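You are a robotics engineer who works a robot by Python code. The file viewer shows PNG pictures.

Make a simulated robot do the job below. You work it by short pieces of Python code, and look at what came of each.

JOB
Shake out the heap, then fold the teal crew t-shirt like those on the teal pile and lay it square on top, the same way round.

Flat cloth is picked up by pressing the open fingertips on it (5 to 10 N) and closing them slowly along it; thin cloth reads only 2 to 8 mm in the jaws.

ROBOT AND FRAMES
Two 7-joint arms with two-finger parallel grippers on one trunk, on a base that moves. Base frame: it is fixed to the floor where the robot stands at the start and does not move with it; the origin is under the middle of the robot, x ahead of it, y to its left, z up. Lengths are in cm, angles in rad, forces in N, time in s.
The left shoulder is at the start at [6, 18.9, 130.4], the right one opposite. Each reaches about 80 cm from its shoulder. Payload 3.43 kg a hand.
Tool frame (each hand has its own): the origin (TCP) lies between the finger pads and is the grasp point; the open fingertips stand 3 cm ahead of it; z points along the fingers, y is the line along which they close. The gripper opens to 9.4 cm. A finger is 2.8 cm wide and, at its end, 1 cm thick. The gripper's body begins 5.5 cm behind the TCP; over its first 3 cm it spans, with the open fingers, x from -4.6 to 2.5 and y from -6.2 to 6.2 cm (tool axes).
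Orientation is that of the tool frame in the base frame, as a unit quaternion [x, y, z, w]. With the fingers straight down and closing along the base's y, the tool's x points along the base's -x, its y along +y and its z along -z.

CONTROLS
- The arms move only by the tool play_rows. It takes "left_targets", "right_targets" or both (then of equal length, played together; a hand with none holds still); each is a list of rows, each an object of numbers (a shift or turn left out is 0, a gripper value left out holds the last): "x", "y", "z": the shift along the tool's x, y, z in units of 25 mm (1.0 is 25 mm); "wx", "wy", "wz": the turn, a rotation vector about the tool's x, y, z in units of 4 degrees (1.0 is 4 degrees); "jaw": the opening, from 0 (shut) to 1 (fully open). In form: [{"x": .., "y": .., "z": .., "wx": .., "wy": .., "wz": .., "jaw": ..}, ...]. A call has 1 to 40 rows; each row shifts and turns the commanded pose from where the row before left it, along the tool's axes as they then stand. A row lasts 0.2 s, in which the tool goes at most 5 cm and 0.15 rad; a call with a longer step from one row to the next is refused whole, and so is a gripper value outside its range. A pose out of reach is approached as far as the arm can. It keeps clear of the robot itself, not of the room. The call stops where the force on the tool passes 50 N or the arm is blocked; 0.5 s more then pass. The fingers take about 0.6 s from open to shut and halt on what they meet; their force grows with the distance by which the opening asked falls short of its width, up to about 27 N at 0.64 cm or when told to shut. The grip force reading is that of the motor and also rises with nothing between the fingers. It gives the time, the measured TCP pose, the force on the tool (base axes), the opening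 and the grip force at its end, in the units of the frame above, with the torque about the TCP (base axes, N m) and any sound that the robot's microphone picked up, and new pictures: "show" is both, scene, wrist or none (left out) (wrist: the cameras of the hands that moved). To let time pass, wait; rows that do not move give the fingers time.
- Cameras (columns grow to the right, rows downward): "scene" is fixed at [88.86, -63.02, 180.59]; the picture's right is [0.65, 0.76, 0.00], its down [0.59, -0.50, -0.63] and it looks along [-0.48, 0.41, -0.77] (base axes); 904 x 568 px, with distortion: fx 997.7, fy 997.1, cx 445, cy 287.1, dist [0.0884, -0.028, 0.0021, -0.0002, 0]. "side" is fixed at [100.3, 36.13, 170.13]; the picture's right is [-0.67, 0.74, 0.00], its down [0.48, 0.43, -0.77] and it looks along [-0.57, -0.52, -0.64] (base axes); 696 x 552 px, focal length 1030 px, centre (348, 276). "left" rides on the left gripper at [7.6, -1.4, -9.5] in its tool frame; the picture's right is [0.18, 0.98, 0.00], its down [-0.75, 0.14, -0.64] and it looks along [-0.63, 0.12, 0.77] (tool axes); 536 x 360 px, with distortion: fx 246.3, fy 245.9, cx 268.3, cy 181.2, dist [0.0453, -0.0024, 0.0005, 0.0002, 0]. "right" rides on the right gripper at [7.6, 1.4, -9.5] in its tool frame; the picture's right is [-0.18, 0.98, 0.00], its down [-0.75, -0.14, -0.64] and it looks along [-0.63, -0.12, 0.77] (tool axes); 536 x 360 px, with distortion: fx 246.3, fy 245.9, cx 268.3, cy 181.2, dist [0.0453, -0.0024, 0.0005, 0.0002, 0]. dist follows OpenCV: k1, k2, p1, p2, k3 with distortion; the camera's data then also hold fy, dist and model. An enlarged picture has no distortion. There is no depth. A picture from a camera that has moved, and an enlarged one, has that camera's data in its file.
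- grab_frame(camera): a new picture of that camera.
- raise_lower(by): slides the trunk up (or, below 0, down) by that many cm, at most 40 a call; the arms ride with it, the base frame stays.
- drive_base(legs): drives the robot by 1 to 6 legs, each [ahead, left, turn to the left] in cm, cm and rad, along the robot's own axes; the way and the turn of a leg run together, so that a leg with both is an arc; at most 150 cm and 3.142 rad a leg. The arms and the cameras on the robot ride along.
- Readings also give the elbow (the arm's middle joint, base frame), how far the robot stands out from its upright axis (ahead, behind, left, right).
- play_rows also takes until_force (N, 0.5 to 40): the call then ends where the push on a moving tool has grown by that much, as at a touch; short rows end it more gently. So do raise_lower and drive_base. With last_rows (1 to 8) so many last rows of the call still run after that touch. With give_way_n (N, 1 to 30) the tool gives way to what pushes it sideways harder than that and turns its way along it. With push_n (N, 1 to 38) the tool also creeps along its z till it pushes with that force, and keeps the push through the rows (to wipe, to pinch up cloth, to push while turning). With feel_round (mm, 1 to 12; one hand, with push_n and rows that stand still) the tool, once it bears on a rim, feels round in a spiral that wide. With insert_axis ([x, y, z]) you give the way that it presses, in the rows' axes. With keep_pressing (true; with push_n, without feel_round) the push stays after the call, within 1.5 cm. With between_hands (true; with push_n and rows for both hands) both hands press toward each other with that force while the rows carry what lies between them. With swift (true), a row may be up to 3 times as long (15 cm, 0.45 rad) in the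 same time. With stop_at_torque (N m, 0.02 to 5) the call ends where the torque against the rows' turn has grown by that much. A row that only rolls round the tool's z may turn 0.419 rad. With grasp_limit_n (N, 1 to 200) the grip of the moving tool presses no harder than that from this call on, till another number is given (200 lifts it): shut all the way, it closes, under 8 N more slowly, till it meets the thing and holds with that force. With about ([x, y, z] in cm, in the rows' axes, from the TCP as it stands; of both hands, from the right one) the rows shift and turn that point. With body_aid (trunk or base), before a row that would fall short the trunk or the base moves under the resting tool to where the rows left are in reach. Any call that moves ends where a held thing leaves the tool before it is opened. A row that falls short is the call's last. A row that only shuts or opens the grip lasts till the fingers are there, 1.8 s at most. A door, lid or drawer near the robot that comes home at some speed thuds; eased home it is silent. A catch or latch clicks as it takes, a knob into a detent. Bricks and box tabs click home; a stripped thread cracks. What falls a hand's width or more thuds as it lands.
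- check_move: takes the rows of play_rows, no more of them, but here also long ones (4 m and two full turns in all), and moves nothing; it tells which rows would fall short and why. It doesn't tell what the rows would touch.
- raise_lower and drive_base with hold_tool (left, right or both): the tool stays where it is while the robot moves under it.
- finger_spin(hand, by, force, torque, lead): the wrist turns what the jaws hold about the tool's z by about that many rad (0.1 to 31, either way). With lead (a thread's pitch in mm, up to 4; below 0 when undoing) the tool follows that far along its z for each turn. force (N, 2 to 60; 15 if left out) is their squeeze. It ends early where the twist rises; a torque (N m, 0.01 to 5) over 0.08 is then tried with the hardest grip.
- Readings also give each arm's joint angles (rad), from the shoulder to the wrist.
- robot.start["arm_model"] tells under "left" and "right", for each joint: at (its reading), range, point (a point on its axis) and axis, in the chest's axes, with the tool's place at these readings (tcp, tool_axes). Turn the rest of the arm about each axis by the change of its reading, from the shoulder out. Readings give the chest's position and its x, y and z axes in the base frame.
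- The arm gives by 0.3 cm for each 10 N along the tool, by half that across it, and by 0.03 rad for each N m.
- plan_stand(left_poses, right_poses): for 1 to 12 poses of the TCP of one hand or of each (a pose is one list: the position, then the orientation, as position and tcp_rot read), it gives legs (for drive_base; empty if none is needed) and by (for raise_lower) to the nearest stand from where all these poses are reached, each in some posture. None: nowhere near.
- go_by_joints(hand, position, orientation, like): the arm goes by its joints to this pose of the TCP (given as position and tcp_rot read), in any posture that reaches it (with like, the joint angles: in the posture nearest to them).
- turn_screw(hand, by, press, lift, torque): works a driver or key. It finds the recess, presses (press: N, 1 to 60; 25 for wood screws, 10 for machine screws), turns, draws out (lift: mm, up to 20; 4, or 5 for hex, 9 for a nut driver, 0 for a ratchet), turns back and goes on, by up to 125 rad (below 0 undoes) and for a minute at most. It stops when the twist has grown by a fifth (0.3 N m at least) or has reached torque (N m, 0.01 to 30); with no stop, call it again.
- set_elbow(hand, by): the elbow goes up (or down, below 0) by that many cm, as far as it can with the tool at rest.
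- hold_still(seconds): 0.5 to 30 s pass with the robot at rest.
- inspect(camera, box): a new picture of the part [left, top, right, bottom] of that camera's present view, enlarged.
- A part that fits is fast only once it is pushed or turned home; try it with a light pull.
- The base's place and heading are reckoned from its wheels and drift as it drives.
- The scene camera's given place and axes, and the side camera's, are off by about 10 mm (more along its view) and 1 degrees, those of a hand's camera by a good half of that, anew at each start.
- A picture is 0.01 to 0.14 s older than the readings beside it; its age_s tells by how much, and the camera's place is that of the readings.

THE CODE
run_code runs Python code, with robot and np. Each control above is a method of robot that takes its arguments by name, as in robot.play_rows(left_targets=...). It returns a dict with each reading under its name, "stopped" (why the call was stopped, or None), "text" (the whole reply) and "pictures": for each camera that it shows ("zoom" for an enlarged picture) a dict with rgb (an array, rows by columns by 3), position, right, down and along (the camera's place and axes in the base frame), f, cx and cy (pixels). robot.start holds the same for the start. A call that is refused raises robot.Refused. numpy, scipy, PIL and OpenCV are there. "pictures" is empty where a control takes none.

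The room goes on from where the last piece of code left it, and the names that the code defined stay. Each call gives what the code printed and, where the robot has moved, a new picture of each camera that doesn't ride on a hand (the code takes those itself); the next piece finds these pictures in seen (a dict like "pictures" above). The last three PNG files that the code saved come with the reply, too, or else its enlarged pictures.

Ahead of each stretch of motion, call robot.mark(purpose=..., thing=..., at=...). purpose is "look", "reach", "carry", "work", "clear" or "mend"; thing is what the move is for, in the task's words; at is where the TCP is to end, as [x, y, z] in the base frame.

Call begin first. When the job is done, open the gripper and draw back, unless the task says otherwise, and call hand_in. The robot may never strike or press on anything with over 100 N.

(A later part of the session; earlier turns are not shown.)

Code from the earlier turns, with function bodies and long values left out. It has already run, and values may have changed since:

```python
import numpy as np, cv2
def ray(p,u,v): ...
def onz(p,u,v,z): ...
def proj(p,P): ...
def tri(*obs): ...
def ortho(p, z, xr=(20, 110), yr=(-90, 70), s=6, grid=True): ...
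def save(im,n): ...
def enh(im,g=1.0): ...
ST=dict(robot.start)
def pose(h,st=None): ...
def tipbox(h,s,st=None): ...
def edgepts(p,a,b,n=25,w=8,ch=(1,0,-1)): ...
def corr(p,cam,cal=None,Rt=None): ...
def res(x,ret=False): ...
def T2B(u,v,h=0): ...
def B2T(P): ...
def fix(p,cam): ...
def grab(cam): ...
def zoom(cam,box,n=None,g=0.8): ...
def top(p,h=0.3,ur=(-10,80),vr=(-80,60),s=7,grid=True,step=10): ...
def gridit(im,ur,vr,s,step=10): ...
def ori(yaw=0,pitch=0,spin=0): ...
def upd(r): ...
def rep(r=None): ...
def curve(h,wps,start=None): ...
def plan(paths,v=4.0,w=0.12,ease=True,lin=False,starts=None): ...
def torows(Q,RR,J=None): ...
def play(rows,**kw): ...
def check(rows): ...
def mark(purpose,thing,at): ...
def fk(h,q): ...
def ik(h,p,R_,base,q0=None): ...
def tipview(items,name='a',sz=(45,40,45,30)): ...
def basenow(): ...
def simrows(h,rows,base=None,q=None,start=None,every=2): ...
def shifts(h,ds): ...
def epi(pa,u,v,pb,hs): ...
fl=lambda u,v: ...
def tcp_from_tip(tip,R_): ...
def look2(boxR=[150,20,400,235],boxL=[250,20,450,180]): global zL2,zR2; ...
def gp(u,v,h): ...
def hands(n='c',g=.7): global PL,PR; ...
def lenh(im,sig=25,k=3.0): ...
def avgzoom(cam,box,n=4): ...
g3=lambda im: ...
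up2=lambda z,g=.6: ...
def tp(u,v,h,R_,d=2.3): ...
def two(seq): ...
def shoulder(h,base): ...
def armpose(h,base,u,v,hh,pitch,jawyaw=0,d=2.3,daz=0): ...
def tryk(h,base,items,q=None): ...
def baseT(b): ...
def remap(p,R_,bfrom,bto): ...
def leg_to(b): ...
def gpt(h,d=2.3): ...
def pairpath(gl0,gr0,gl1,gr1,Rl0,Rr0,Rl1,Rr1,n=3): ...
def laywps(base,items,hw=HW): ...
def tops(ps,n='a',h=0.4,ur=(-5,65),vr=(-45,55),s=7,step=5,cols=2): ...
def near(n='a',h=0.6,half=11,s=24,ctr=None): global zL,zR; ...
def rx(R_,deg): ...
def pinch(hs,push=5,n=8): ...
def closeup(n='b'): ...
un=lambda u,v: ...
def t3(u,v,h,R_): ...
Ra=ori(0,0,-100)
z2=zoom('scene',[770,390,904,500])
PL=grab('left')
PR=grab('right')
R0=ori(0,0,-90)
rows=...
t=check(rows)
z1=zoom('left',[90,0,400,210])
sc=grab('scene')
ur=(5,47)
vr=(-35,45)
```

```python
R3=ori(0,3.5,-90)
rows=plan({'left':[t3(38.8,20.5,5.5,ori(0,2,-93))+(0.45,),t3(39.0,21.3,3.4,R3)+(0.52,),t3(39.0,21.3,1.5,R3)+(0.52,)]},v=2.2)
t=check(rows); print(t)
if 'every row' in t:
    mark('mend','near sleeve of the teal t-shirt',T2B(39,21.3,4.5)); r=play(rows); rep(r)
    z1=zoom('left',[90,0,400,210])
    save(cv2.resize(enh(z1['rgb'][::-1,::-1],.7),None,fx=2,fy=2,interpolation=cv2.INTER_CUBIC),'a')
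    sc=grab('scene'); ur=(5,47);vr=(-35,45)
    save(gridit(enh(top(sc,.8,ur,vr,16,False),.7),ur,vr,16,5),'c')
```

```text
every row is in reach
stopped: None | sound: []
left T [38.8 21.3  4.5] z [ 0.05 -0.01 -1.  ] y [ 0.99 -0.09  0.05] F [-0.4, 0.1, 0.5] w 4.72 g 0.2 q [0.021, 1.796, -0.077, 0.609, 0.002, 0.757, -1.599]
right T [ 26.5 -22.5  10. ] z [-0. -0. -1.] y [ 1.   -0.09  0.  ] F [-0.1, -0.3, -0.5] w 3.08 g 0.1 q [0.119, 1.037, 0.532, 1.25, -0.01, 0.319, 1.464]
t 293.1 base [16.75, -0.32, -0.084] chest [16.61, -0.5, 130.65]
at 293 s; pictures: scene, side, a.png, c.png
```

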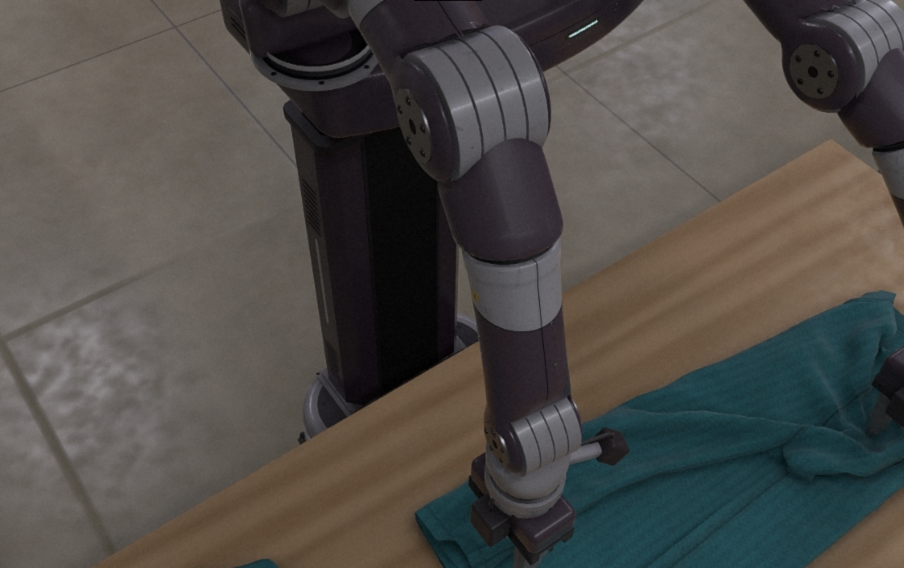

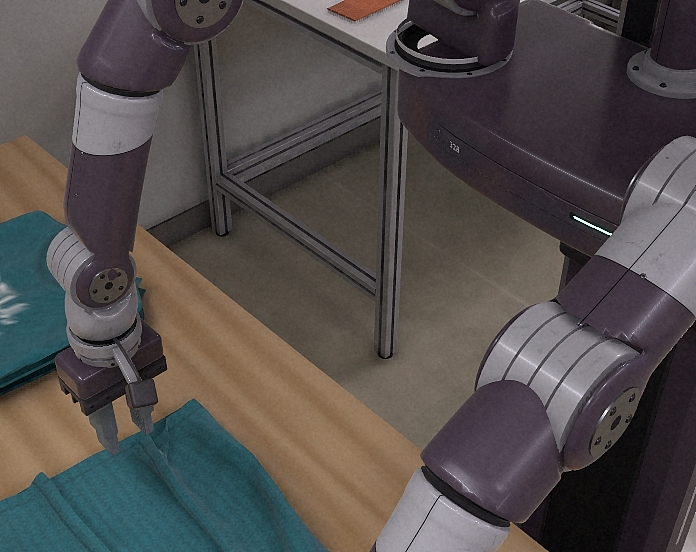

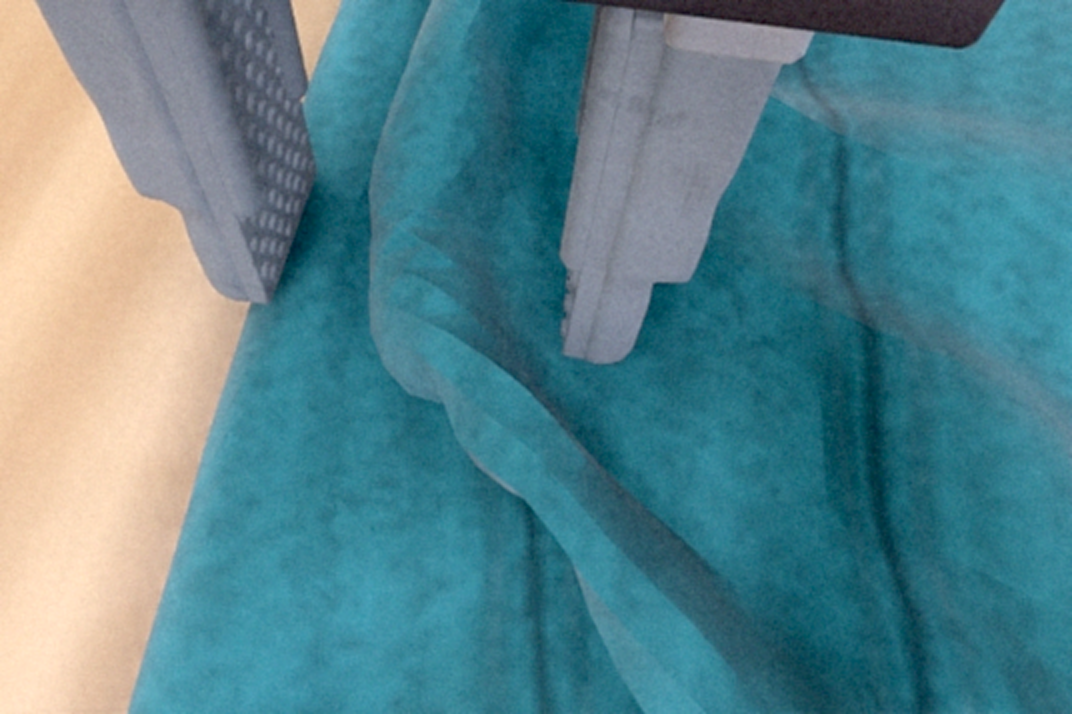

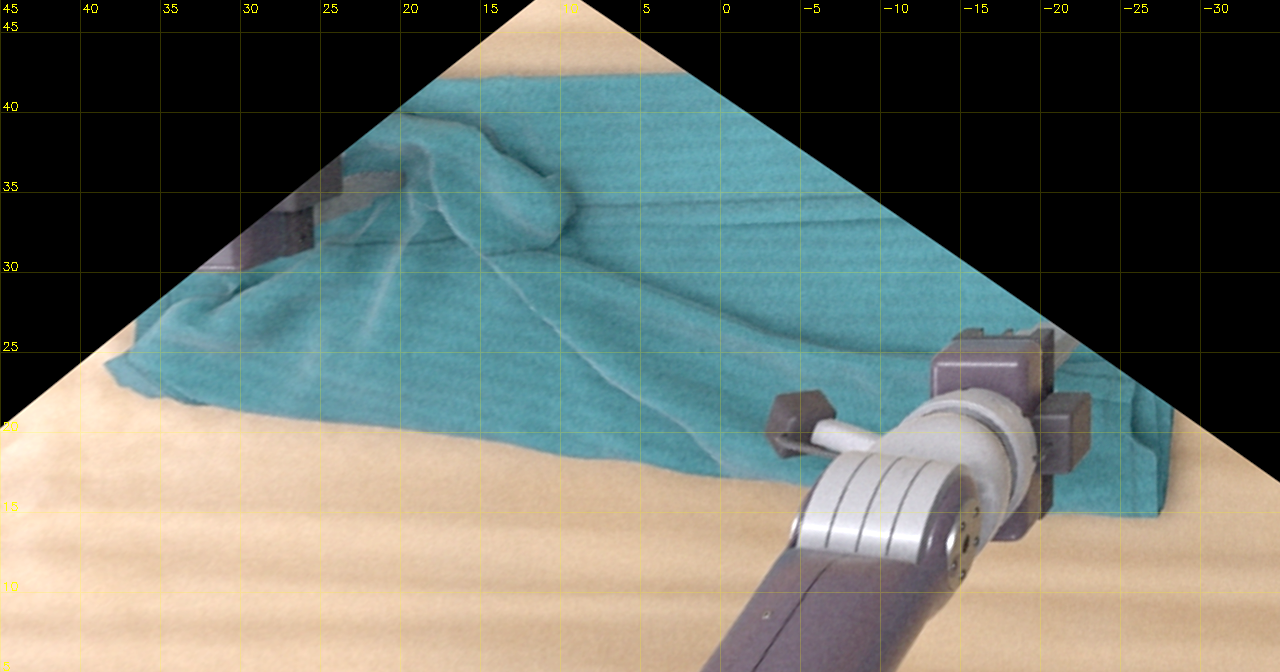

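```python
sh=shifts('left',[(-.3,0,0)]*4)
for s_,j in zip(sh,(0.39,0.26,0.13,0.0)): s_['jaw']=j
r=play({'left':sh+[{'jaw':0.0},{}]}); rep(r)
if ST['left_gripper_width']>0.15:
    rows=plan({'left':[t3(36.5,21.3,3.6,R3),t3(32,21.3,7.8,R0),t3(26.5,21.3,11.5,ori(0,-3,-90))]},v=2.5)
    t=check(rows); print(t)
    if 'every row' in t:
        mark('mend','near side fold of the teal t-shirt',T2B(26.5,21.3,14.5)); r=play(rows); rep(r)
z1=zoom('left',[60,0,460,260]); sc=grab('scene')
save(cv2.resize(enh(z1['rgb'][::-1,::-1],.7),None,fx=2,fy=2,interpolation=cv2.INTER_CUBIC),'a')
z2=zoom('scene',[700,230,904,480]); save(cv2.resize(enh(z2['rgb'],.6),None,fx=1.5,fy=1.5,interpolation=cv2.INTER_CUBIC),'b')
```

```text
stopped: None | sound: []
left T [37.6 21.3  4.6] z [ 0.05 -0.   -1.  ] y [ 0.99 -0.09  0.05] F [-0.1, 0.2, 1.2] w 0.31 g 23.3 q [0.021, 1.695, -0.009, 0.742, 0.002, 0.661, -1.599]
right T [ 26.5 -22.5  10. ] z [-0. -0. -1.] y [ 1.   -0.09  0.  ] F [-0.2, -0.3, -0.5] w 3.08 g 0.1 q [0.119, 1.037, 0.532, 1.25, -0.01, 0.319, 1.464]
t 294.5 base [16.75, -0.32, -0.084] chest [16.6, -0.5, 130.65]
every row is in reach
stopped: None | sound: []
left T [26.6 21.3 14.5] z [-0.05  0.   -1.  ] y [ 0.99 -0.09 -0.05] F [0.0, -0.1, -0.1] w 0.27 g 22.7 q [0.028, 1.047, 0.264, 1.475, 0.005, 0.405, -1.609]
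right T [ 26.5 -22.5  10. ] z [-0. -0. -1.] y [ 1.   -0.09  0.  ] F [0.0, -0.1, -0.3] w 3.08 g 0.1 q [0.117, 1.038, 0.532, 1.248, -0.01, 0.321, 1.464]
t 296.8 base [16.75, -0.32, -0.084] chest [16.59, -0.49, 130.65]
at 297 s; pictures: scene, side, a.png, b.png
```

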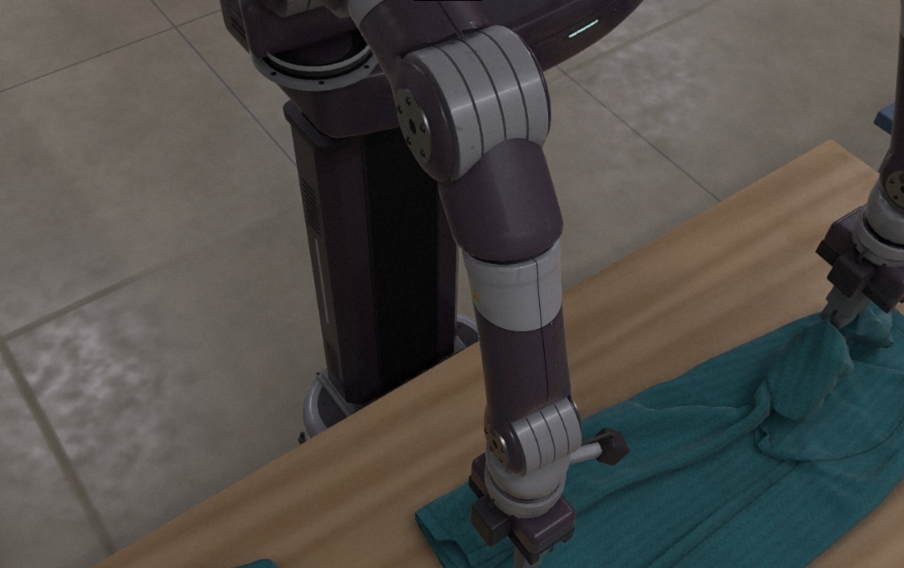

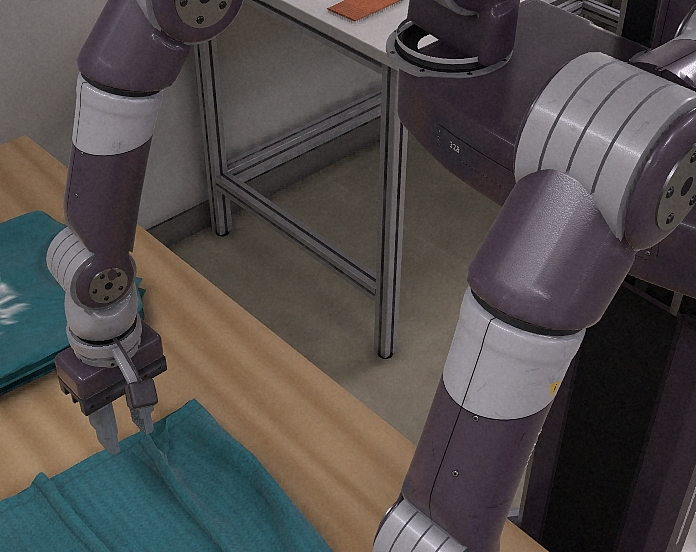

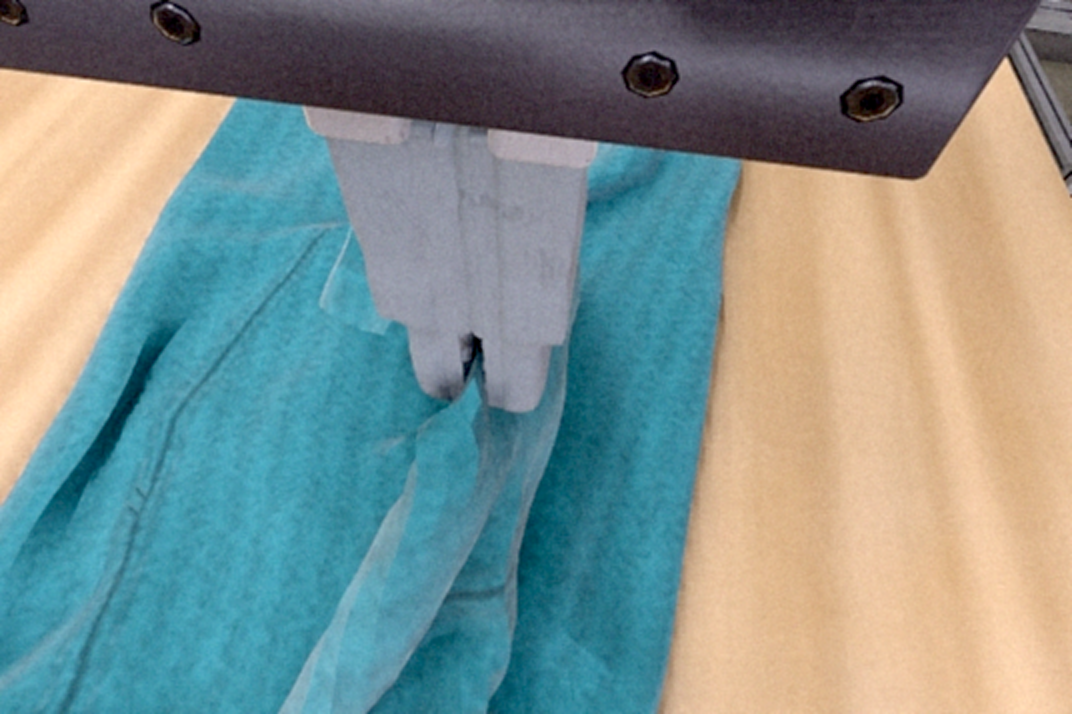

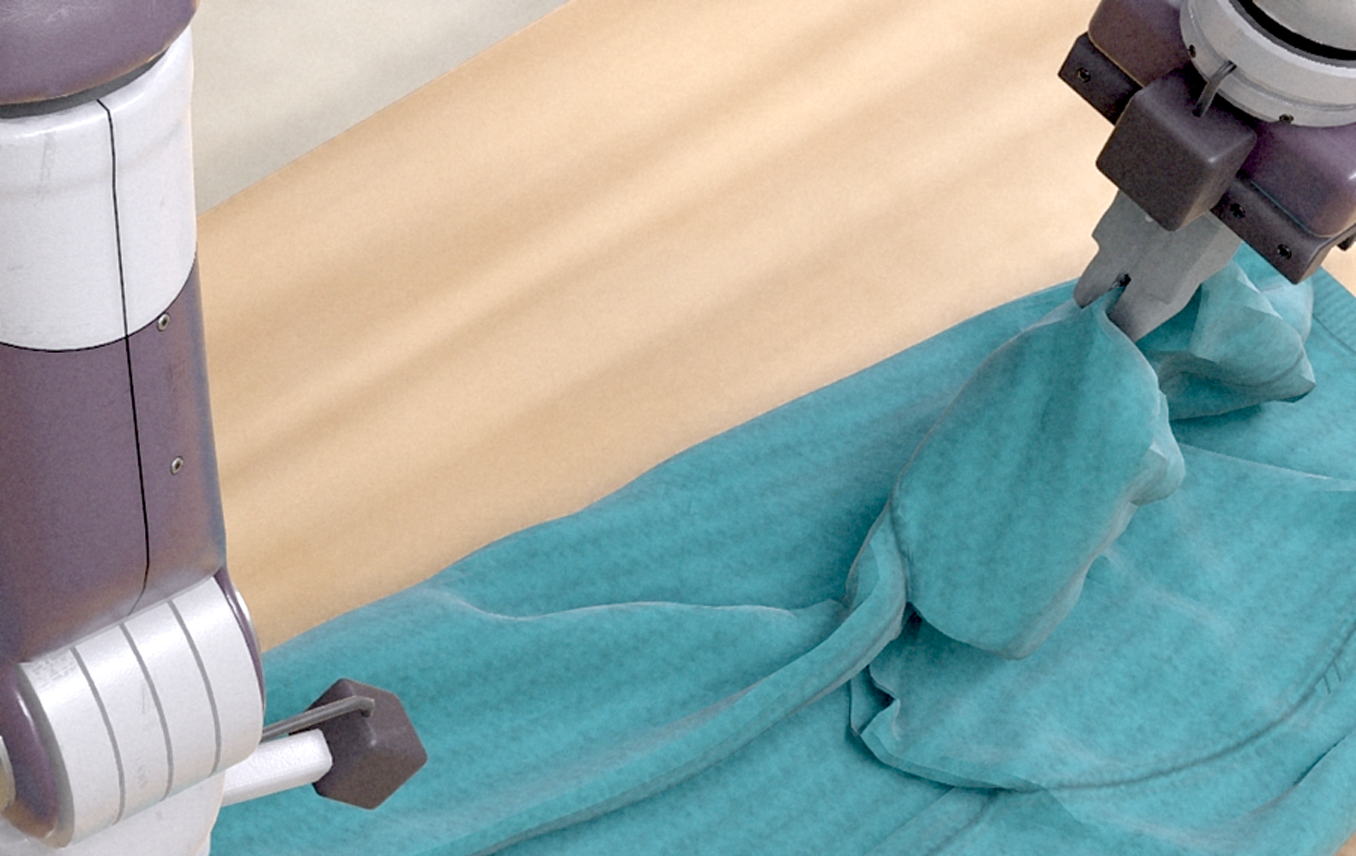

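```python
mark('mend','near side fold of the teal t-shirt',T2B(7,21.3,10))
r=upd(robot.drive_base(legs=[[-10.5,0,0]])); rep(r); print(basenow())
Rl=ori(0,-6,-90)
rows=plan({'left':[t3(11,21.3,9.8,Rl),t3(7.0,21.3,6.8,Rl)]},v=2.2)
t=check(rows); print(t)
if 'every row' in t: r=play(rows); rep(r)
z1=zoom('left',[0,0,536,360]); sc=grab('scene')
save(cv2.resize(enh(z1['rgb'][::-1,::-1],.7),None,fx=2,fy=2,interpolation=cv2.INTER_CUBIC),'a')
z2=zoom('scene',[640,180,904,480]); save(cv2.resize(enh(z2['rgb'],.6),None,fx=1.5,fy=1.5,interpolation=cv2.INTER_CUBIC),'b')
ur=(0,47);vr=(-35,45)
save(gridit(enh(top(sc,.8,ur,vr,16,False),.7),ur,vr,16,5),'c')
```

```text
stopped: None | sound: []
left T [15.9 21.3 14.4] z [-0.05  0.   -1.  ] y [ 0.99 -0.09 -0.05] F [-0.1, 0.1, 0.0] w 0.27 g 22.4 q [0.028, 1.051, 0.264, 1.471, 0.005, 0.407, -1.609]
right T [ 15.8 -22.5  10. ] z [-0. -0. -1.] y [ 1.   -0.09  0.  ] F [-0.1, -0.1, -0.1] w 3.08 g 0.1 q [0.117, 1.04, 0.531, 1.246, -0.01, 0.323, 1.464]
t 298.9 base [5.42, 0.34, -0.083] chest [5.81, 0.41, 130.65]
(np.float64(-31.601298236025134), np.float64(0.9362841603232608), np.float64(0.4583662361046582), 130.65)
every row is in reach
stopped: None | sound: []
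left T [ 7.3 21.3  9.8] z [-0.11  0.01 -0.99] y [ 0.99 -0.09 -0.11] F [0.0, -0.2, 0.1] w 0.27 g 22.3 q [0.031, 1.042, 0.408, 1.618, -0.028, 0.18, -1.581]
right T [ 15.8 -22.5  10. ] z [-0. -0. -1.] y [ 1.   -0.09  0.  ] F [-0.1, 0.0, -0.1] w 3.08 g 0.0 q [0.117, 1.038, 0.532, 1.248, -0.01, 0.321, 1.464]
t 300.9 base [5.44, 0.34, -0.083] chest [5.84, 0.43, 130.65]
at 301 s; pictures: scene, side, a.png, b.png, c.png
```

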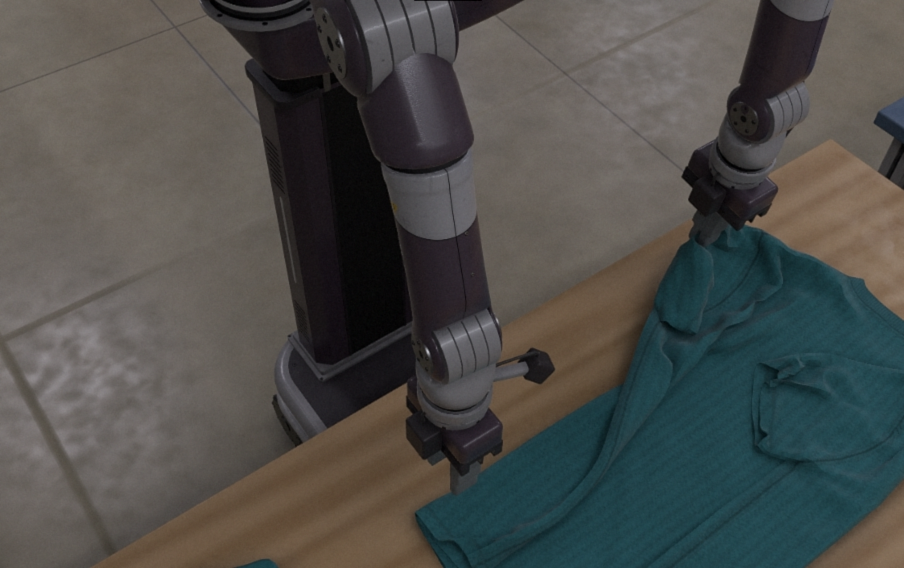

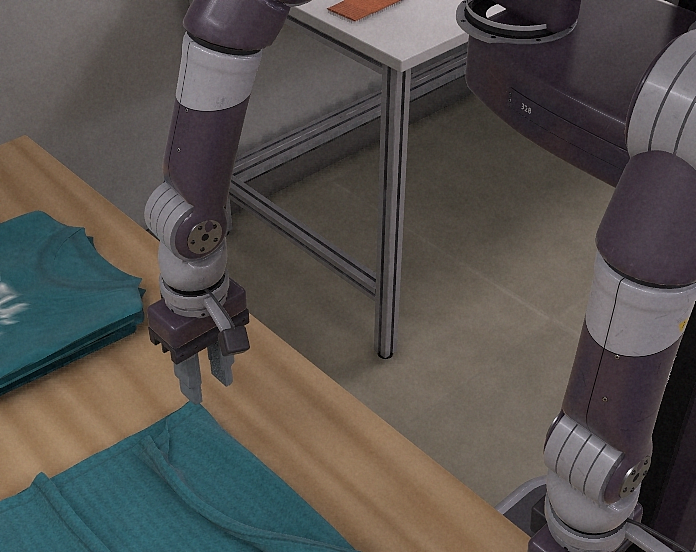

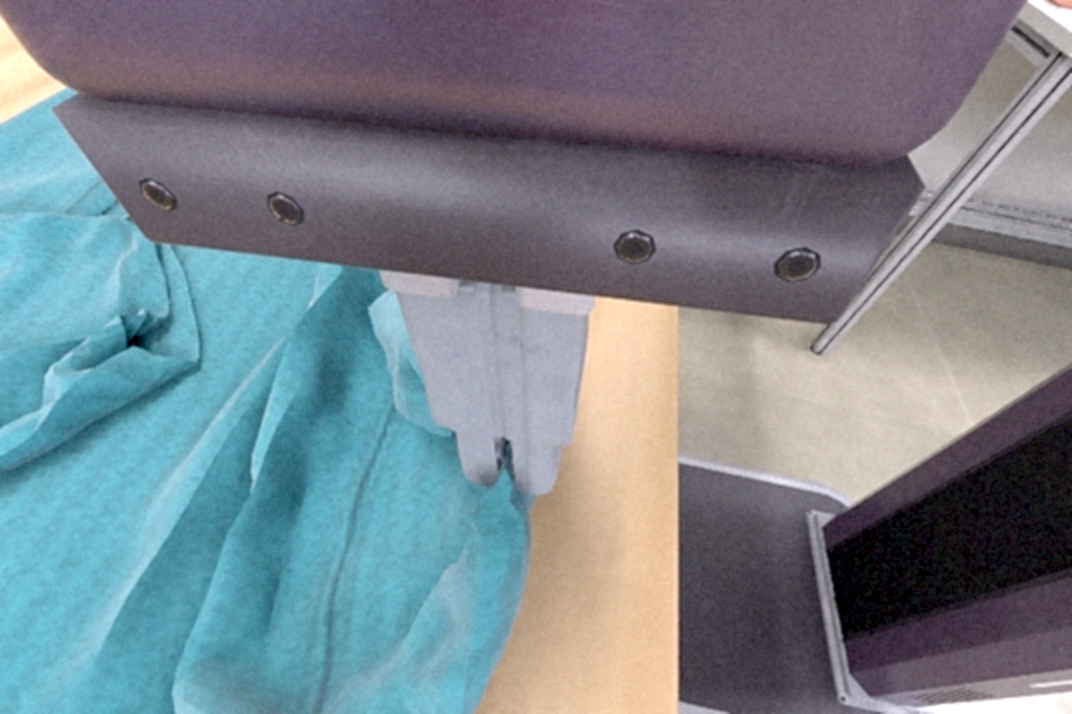

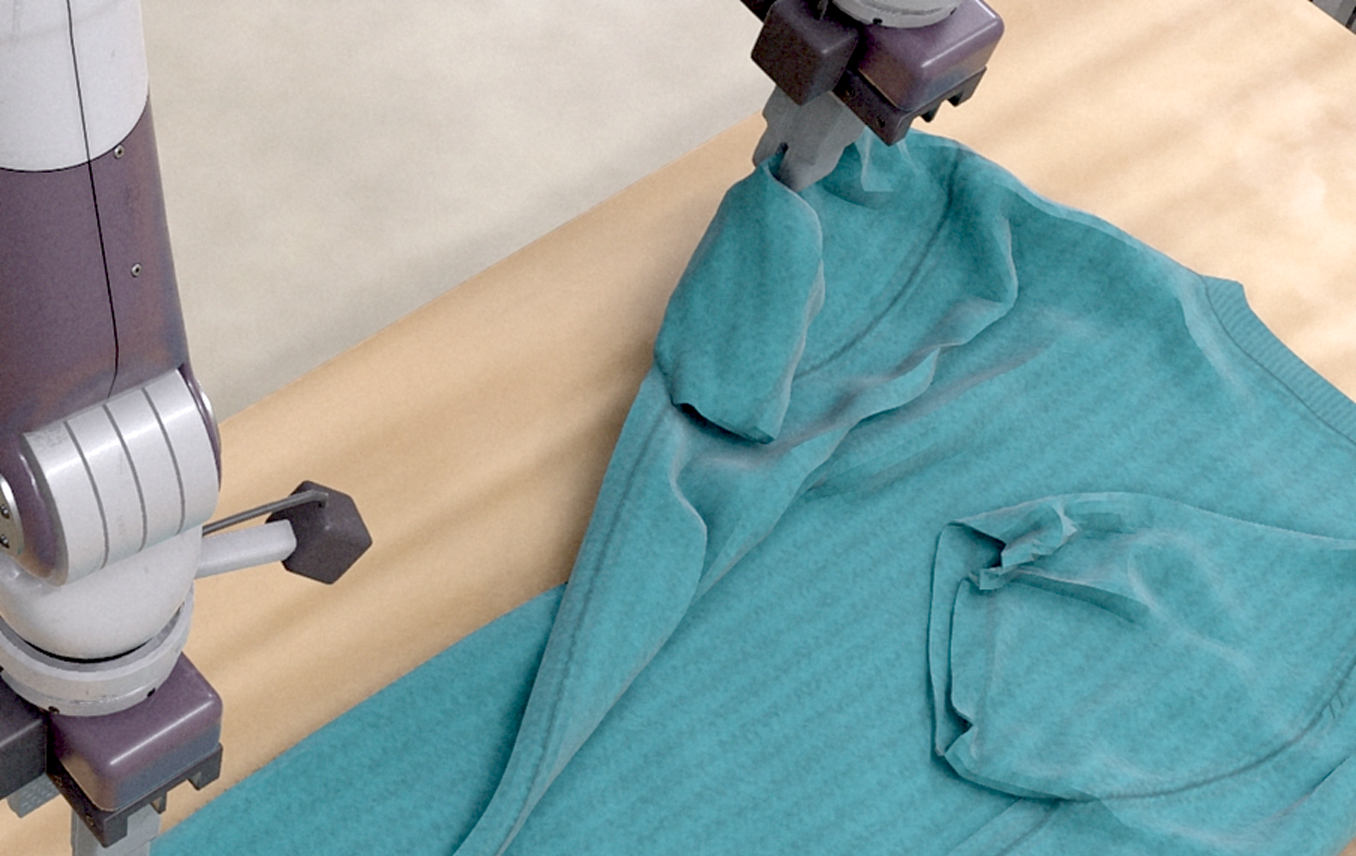

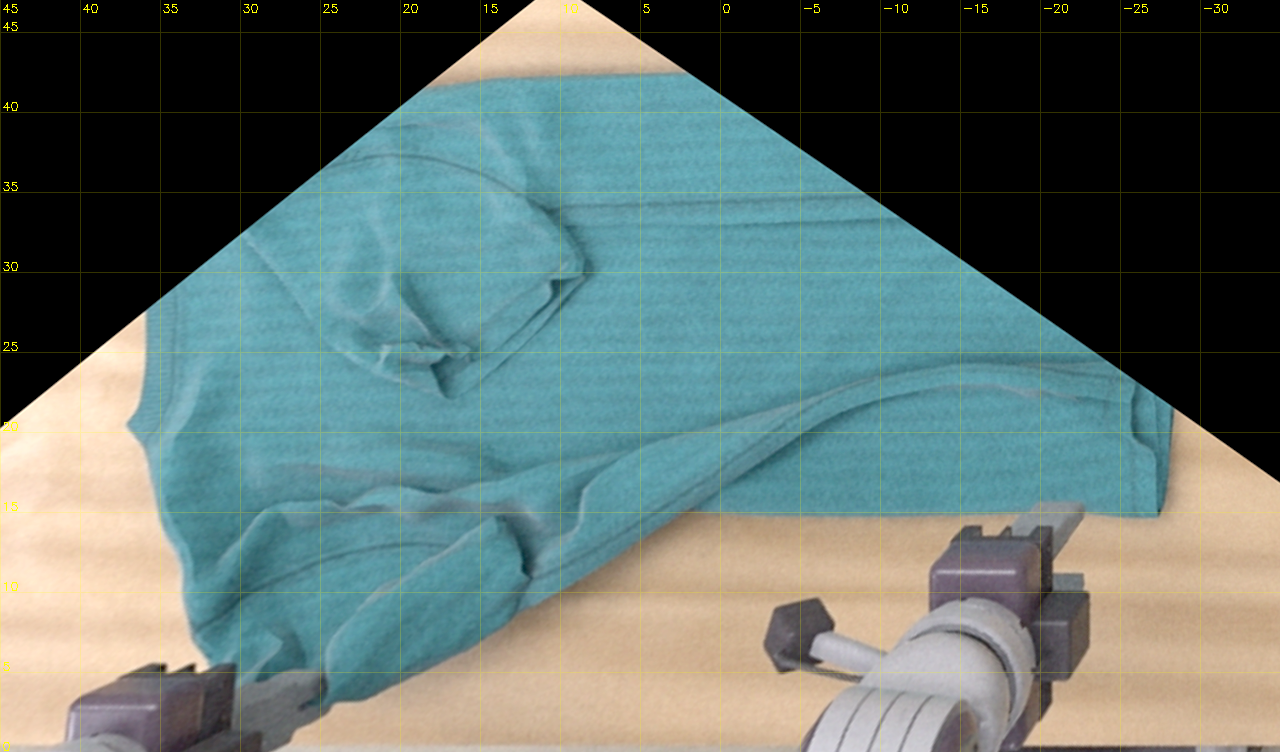

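```python
z1=zoom('left',[200,0,420,150]); z2=zoom('scene',[680,205,790,300])
save(cv2.resize(enh(z1['rgb'][::-1,::-1],.7),None,fx=2,fy=2,interpolation=cv2.INTER_CUBIC),'a')
save(cv2.resize(enh(z2['rgb'],.6),None,fx=1.5,fy=1.5,interpolation=cv2.INTER_CUBIC),'b')
```

```text
at 301 s; pictures: a.png, b.png
```

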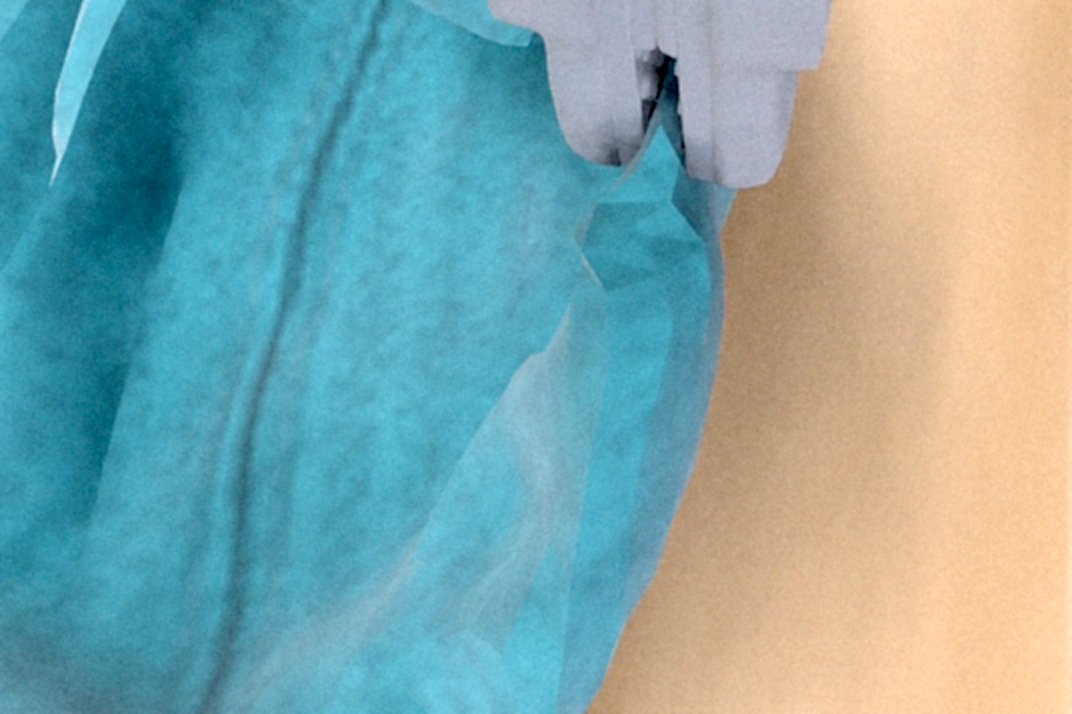

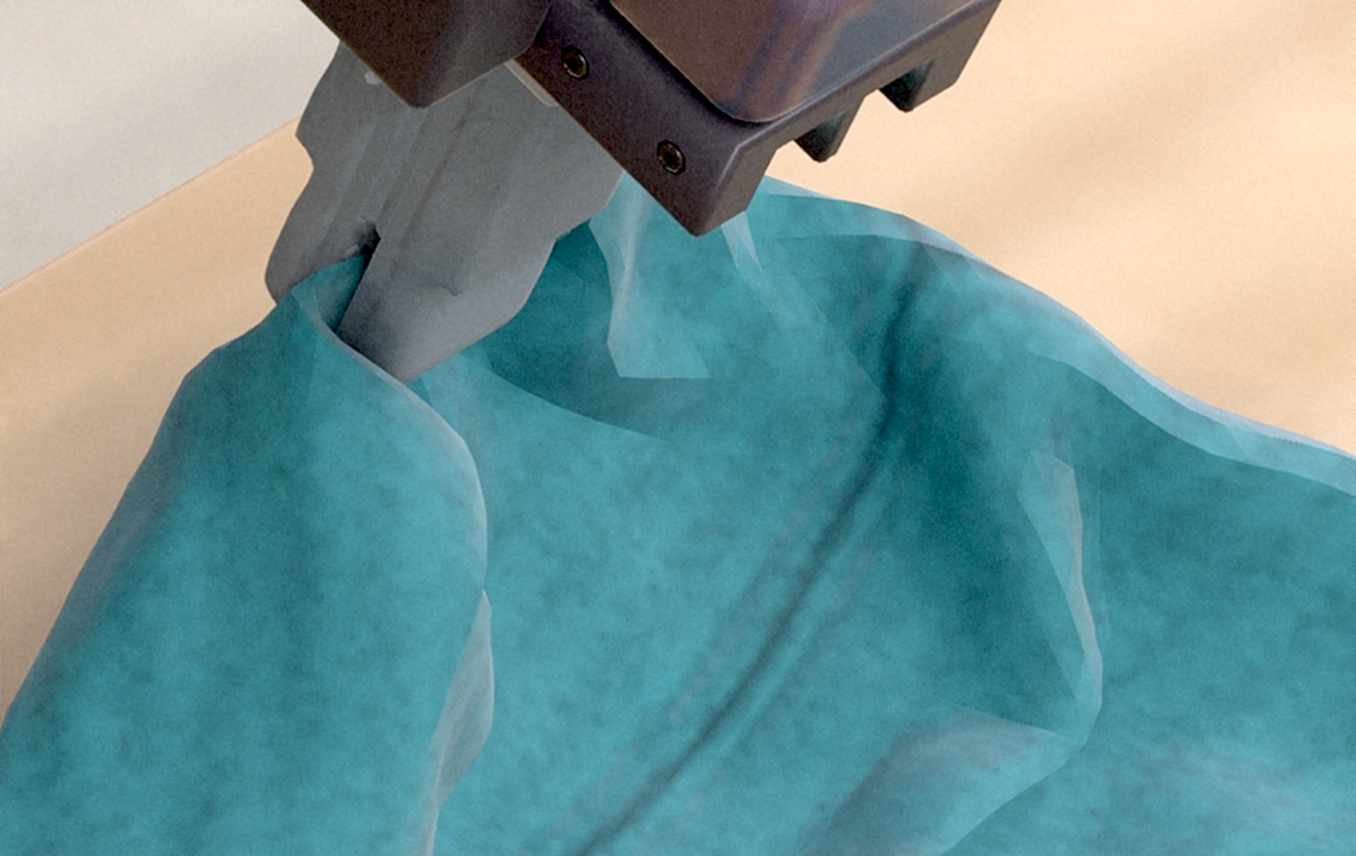

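```python
rows=plan({'left':[t3(9.8,21.3,8.8,Rl),t3(13.5,21.3,9.9,Rl),t3(17.5,21.3,8.0,Rl),t3(22.0,21.3,3.9,Rl)]},v=2.2)
t=check(rows); print(t)
if 'every row' in t:
    mark('mend','near side fold of the teal t-shirt',T2B(22.3,21.3,6.9)); r=play(rows); rep(r)
z1=zoom('left',[0,0,536,360]); sc=grab('scene')
save(cv2.resize(enh(z1['rgb'][::-1,::-1],.7),None,fx=2,fy=2,interpolation=cv2.INTER_CUBIC),'a')
z2=zoom('scene',[640,230,904,480]); save(cv2.resize(enh(z2['rgb'],.6),None,fx=1.5,fy=1.5,interpolation=cv2.INTER_CUBIC),'b')
ur=(5,47);vr=(-35,45)
save(gridit(enh(top(sc,.8,ur,vr,16,False),.7),ur,vr,16,5),'c')
```

```text
every row is in reach
stopped: None | sound: []
left T [22.3 21.2  7. ] z [-0.1   0.01 -1.  ] y [ 0.99 -0.09 -0.1 ] F [-0.3, 0.1, 0.2] w 0.27 g 22.5 q [0.021, 1.504, 0.094, 0.932, 0.002, 0.707, -1.602]
right T [ 15.8 -22.5  10. ] z [-0. -0. -1.] y [ 1.   -0.09  0.  ] F [-0.2, 0.1, -0.2] w 3.08 g 0.1 q [0.119, 1.037, 0.532, 1.25, -0.01, 0.319, 1.464]
t 303.8 base [5.44, 0.34, -0.083] chest [5.9, 0.4, 130.65]
at 304 s; pictures: scene, side, a.png, b.png, c.png
```

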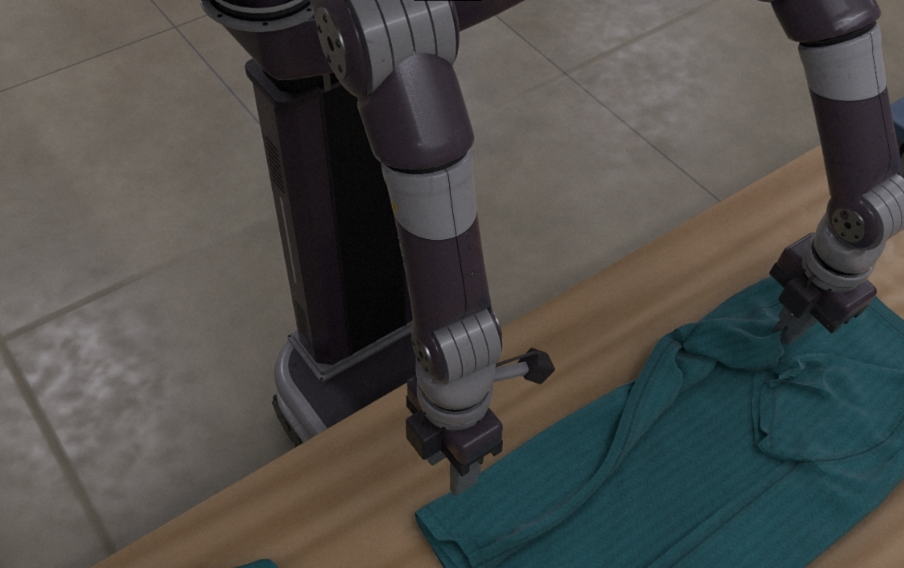

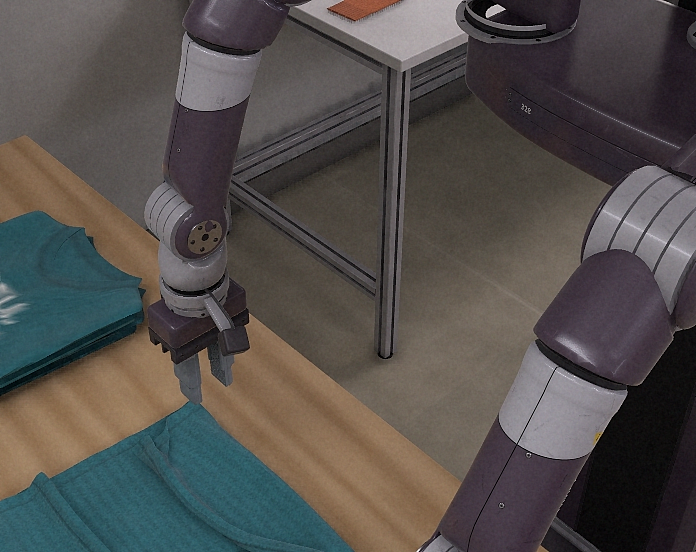

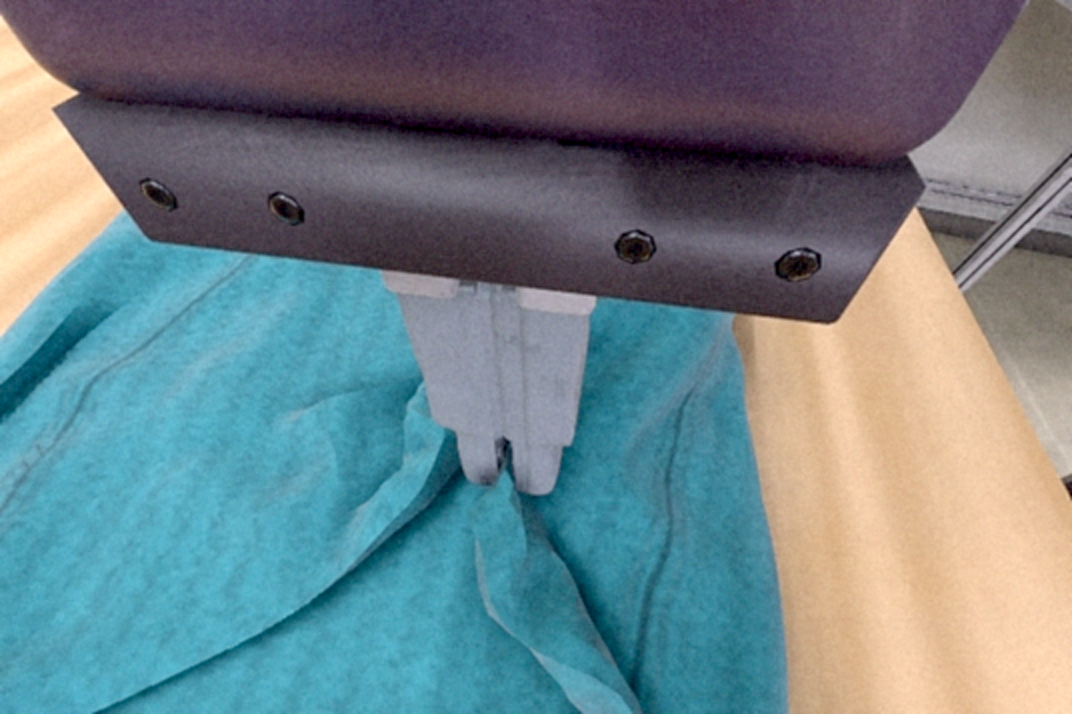

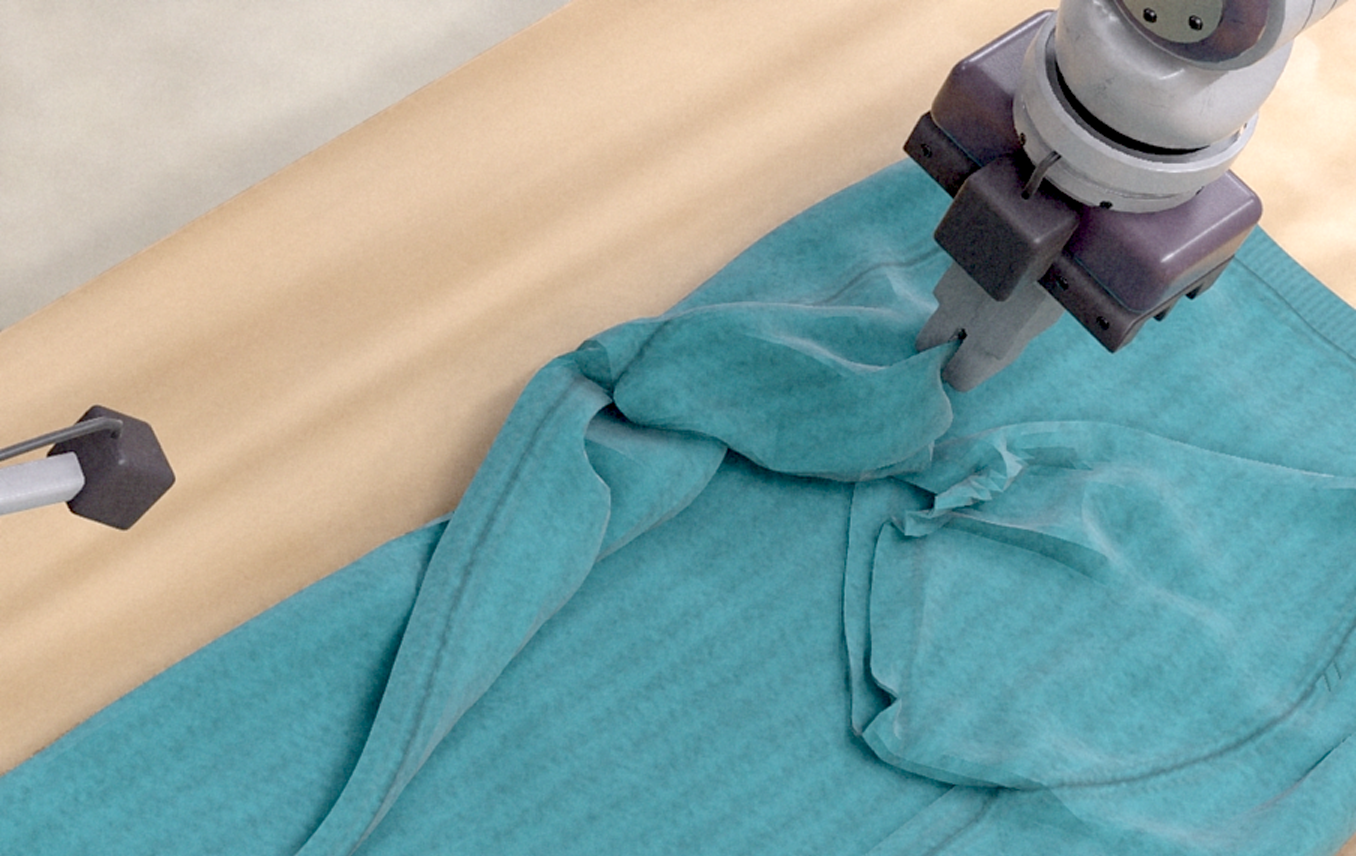

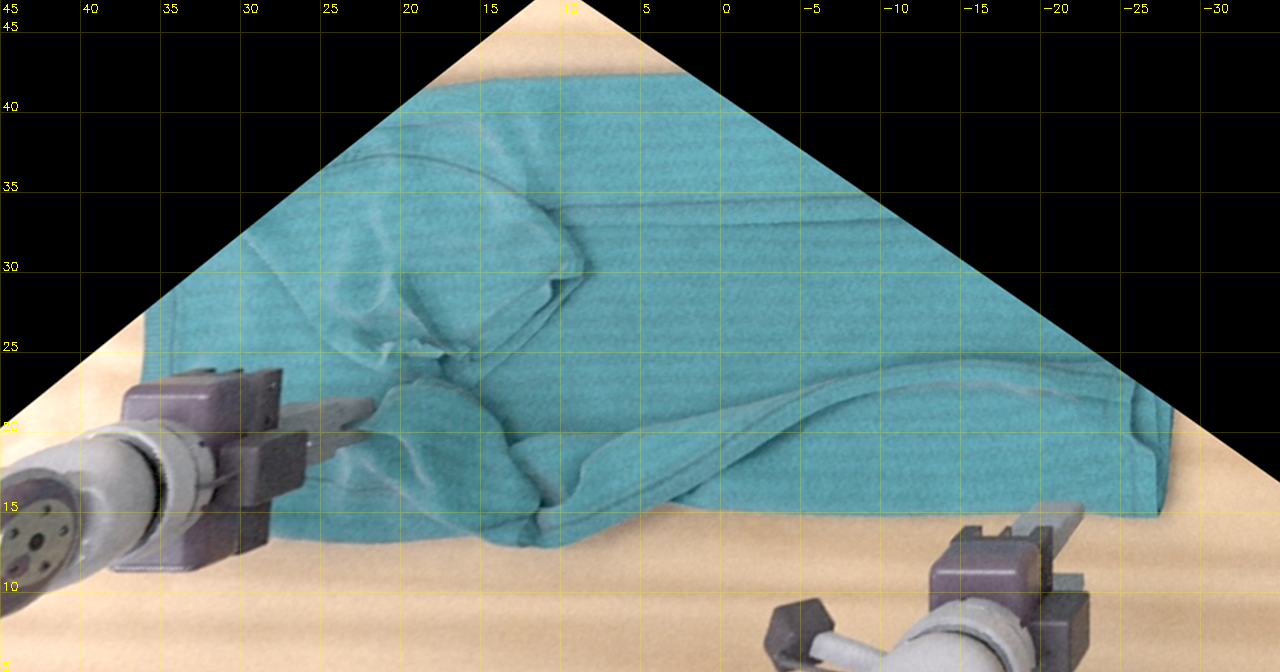

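```python
rows=plan({'left':[t3(26.5,22.3,3.6,R0)]},v=1.6)
t=check(rows); print(t)
if 'every row' in t: r=play(rows); rep(r)
def look3():
    global z1,z2,sc
    z1=zoom('left',[0,0,536,360]); sc=grab('scene')
    save(cv2.resize(enh(z1['rgb'][::-1,::-1],.7),None,fx=2,fy=2,interpolation=cv2.INTER_CUBIC),'a')
    z2=zoom('scene',[600,230,904,500]); save(cv2.resize(enh(z2['rgb'],.6),None,fx=1.5,fy=1.5,interpolation=cv2.INTER_CUBIC),'b')
    ur=(5,47);vr=(-35,45)
    save(gridit(enh(top(sc,.8,ur,vr,16,False),.7),ur,vr,16,5),'c')
look3()
```

```text
every row is in reach
stopped: None | sound: []
left T [26.5 22.3  6.5] z [ 0.  0. -1.] y [ 1.   -0.09  0.  ] F [-0.5, -0.4, 0.1] w 0.27 g 22.0 q [0.038, 1.641, 0.014, 0.74, -0.003, 0.742, -1.616]
right T [ 15.8 -22.5  10. ] z [-0. -0. -1.] y [ 1.   -0.09  0.  ] F [-0.2, 0.0, -0.1] w 3.08 g 0.1 q [0.119, 1.037, 0.532, 1.25, -0.01, 0.319, 1.464]
t 305.1 base [5.44, 0.34, -0.083] chest [5.92, 0.41, 130.65]
at 305 s; pictures: scene, side, a.png, b.png, c.png
```

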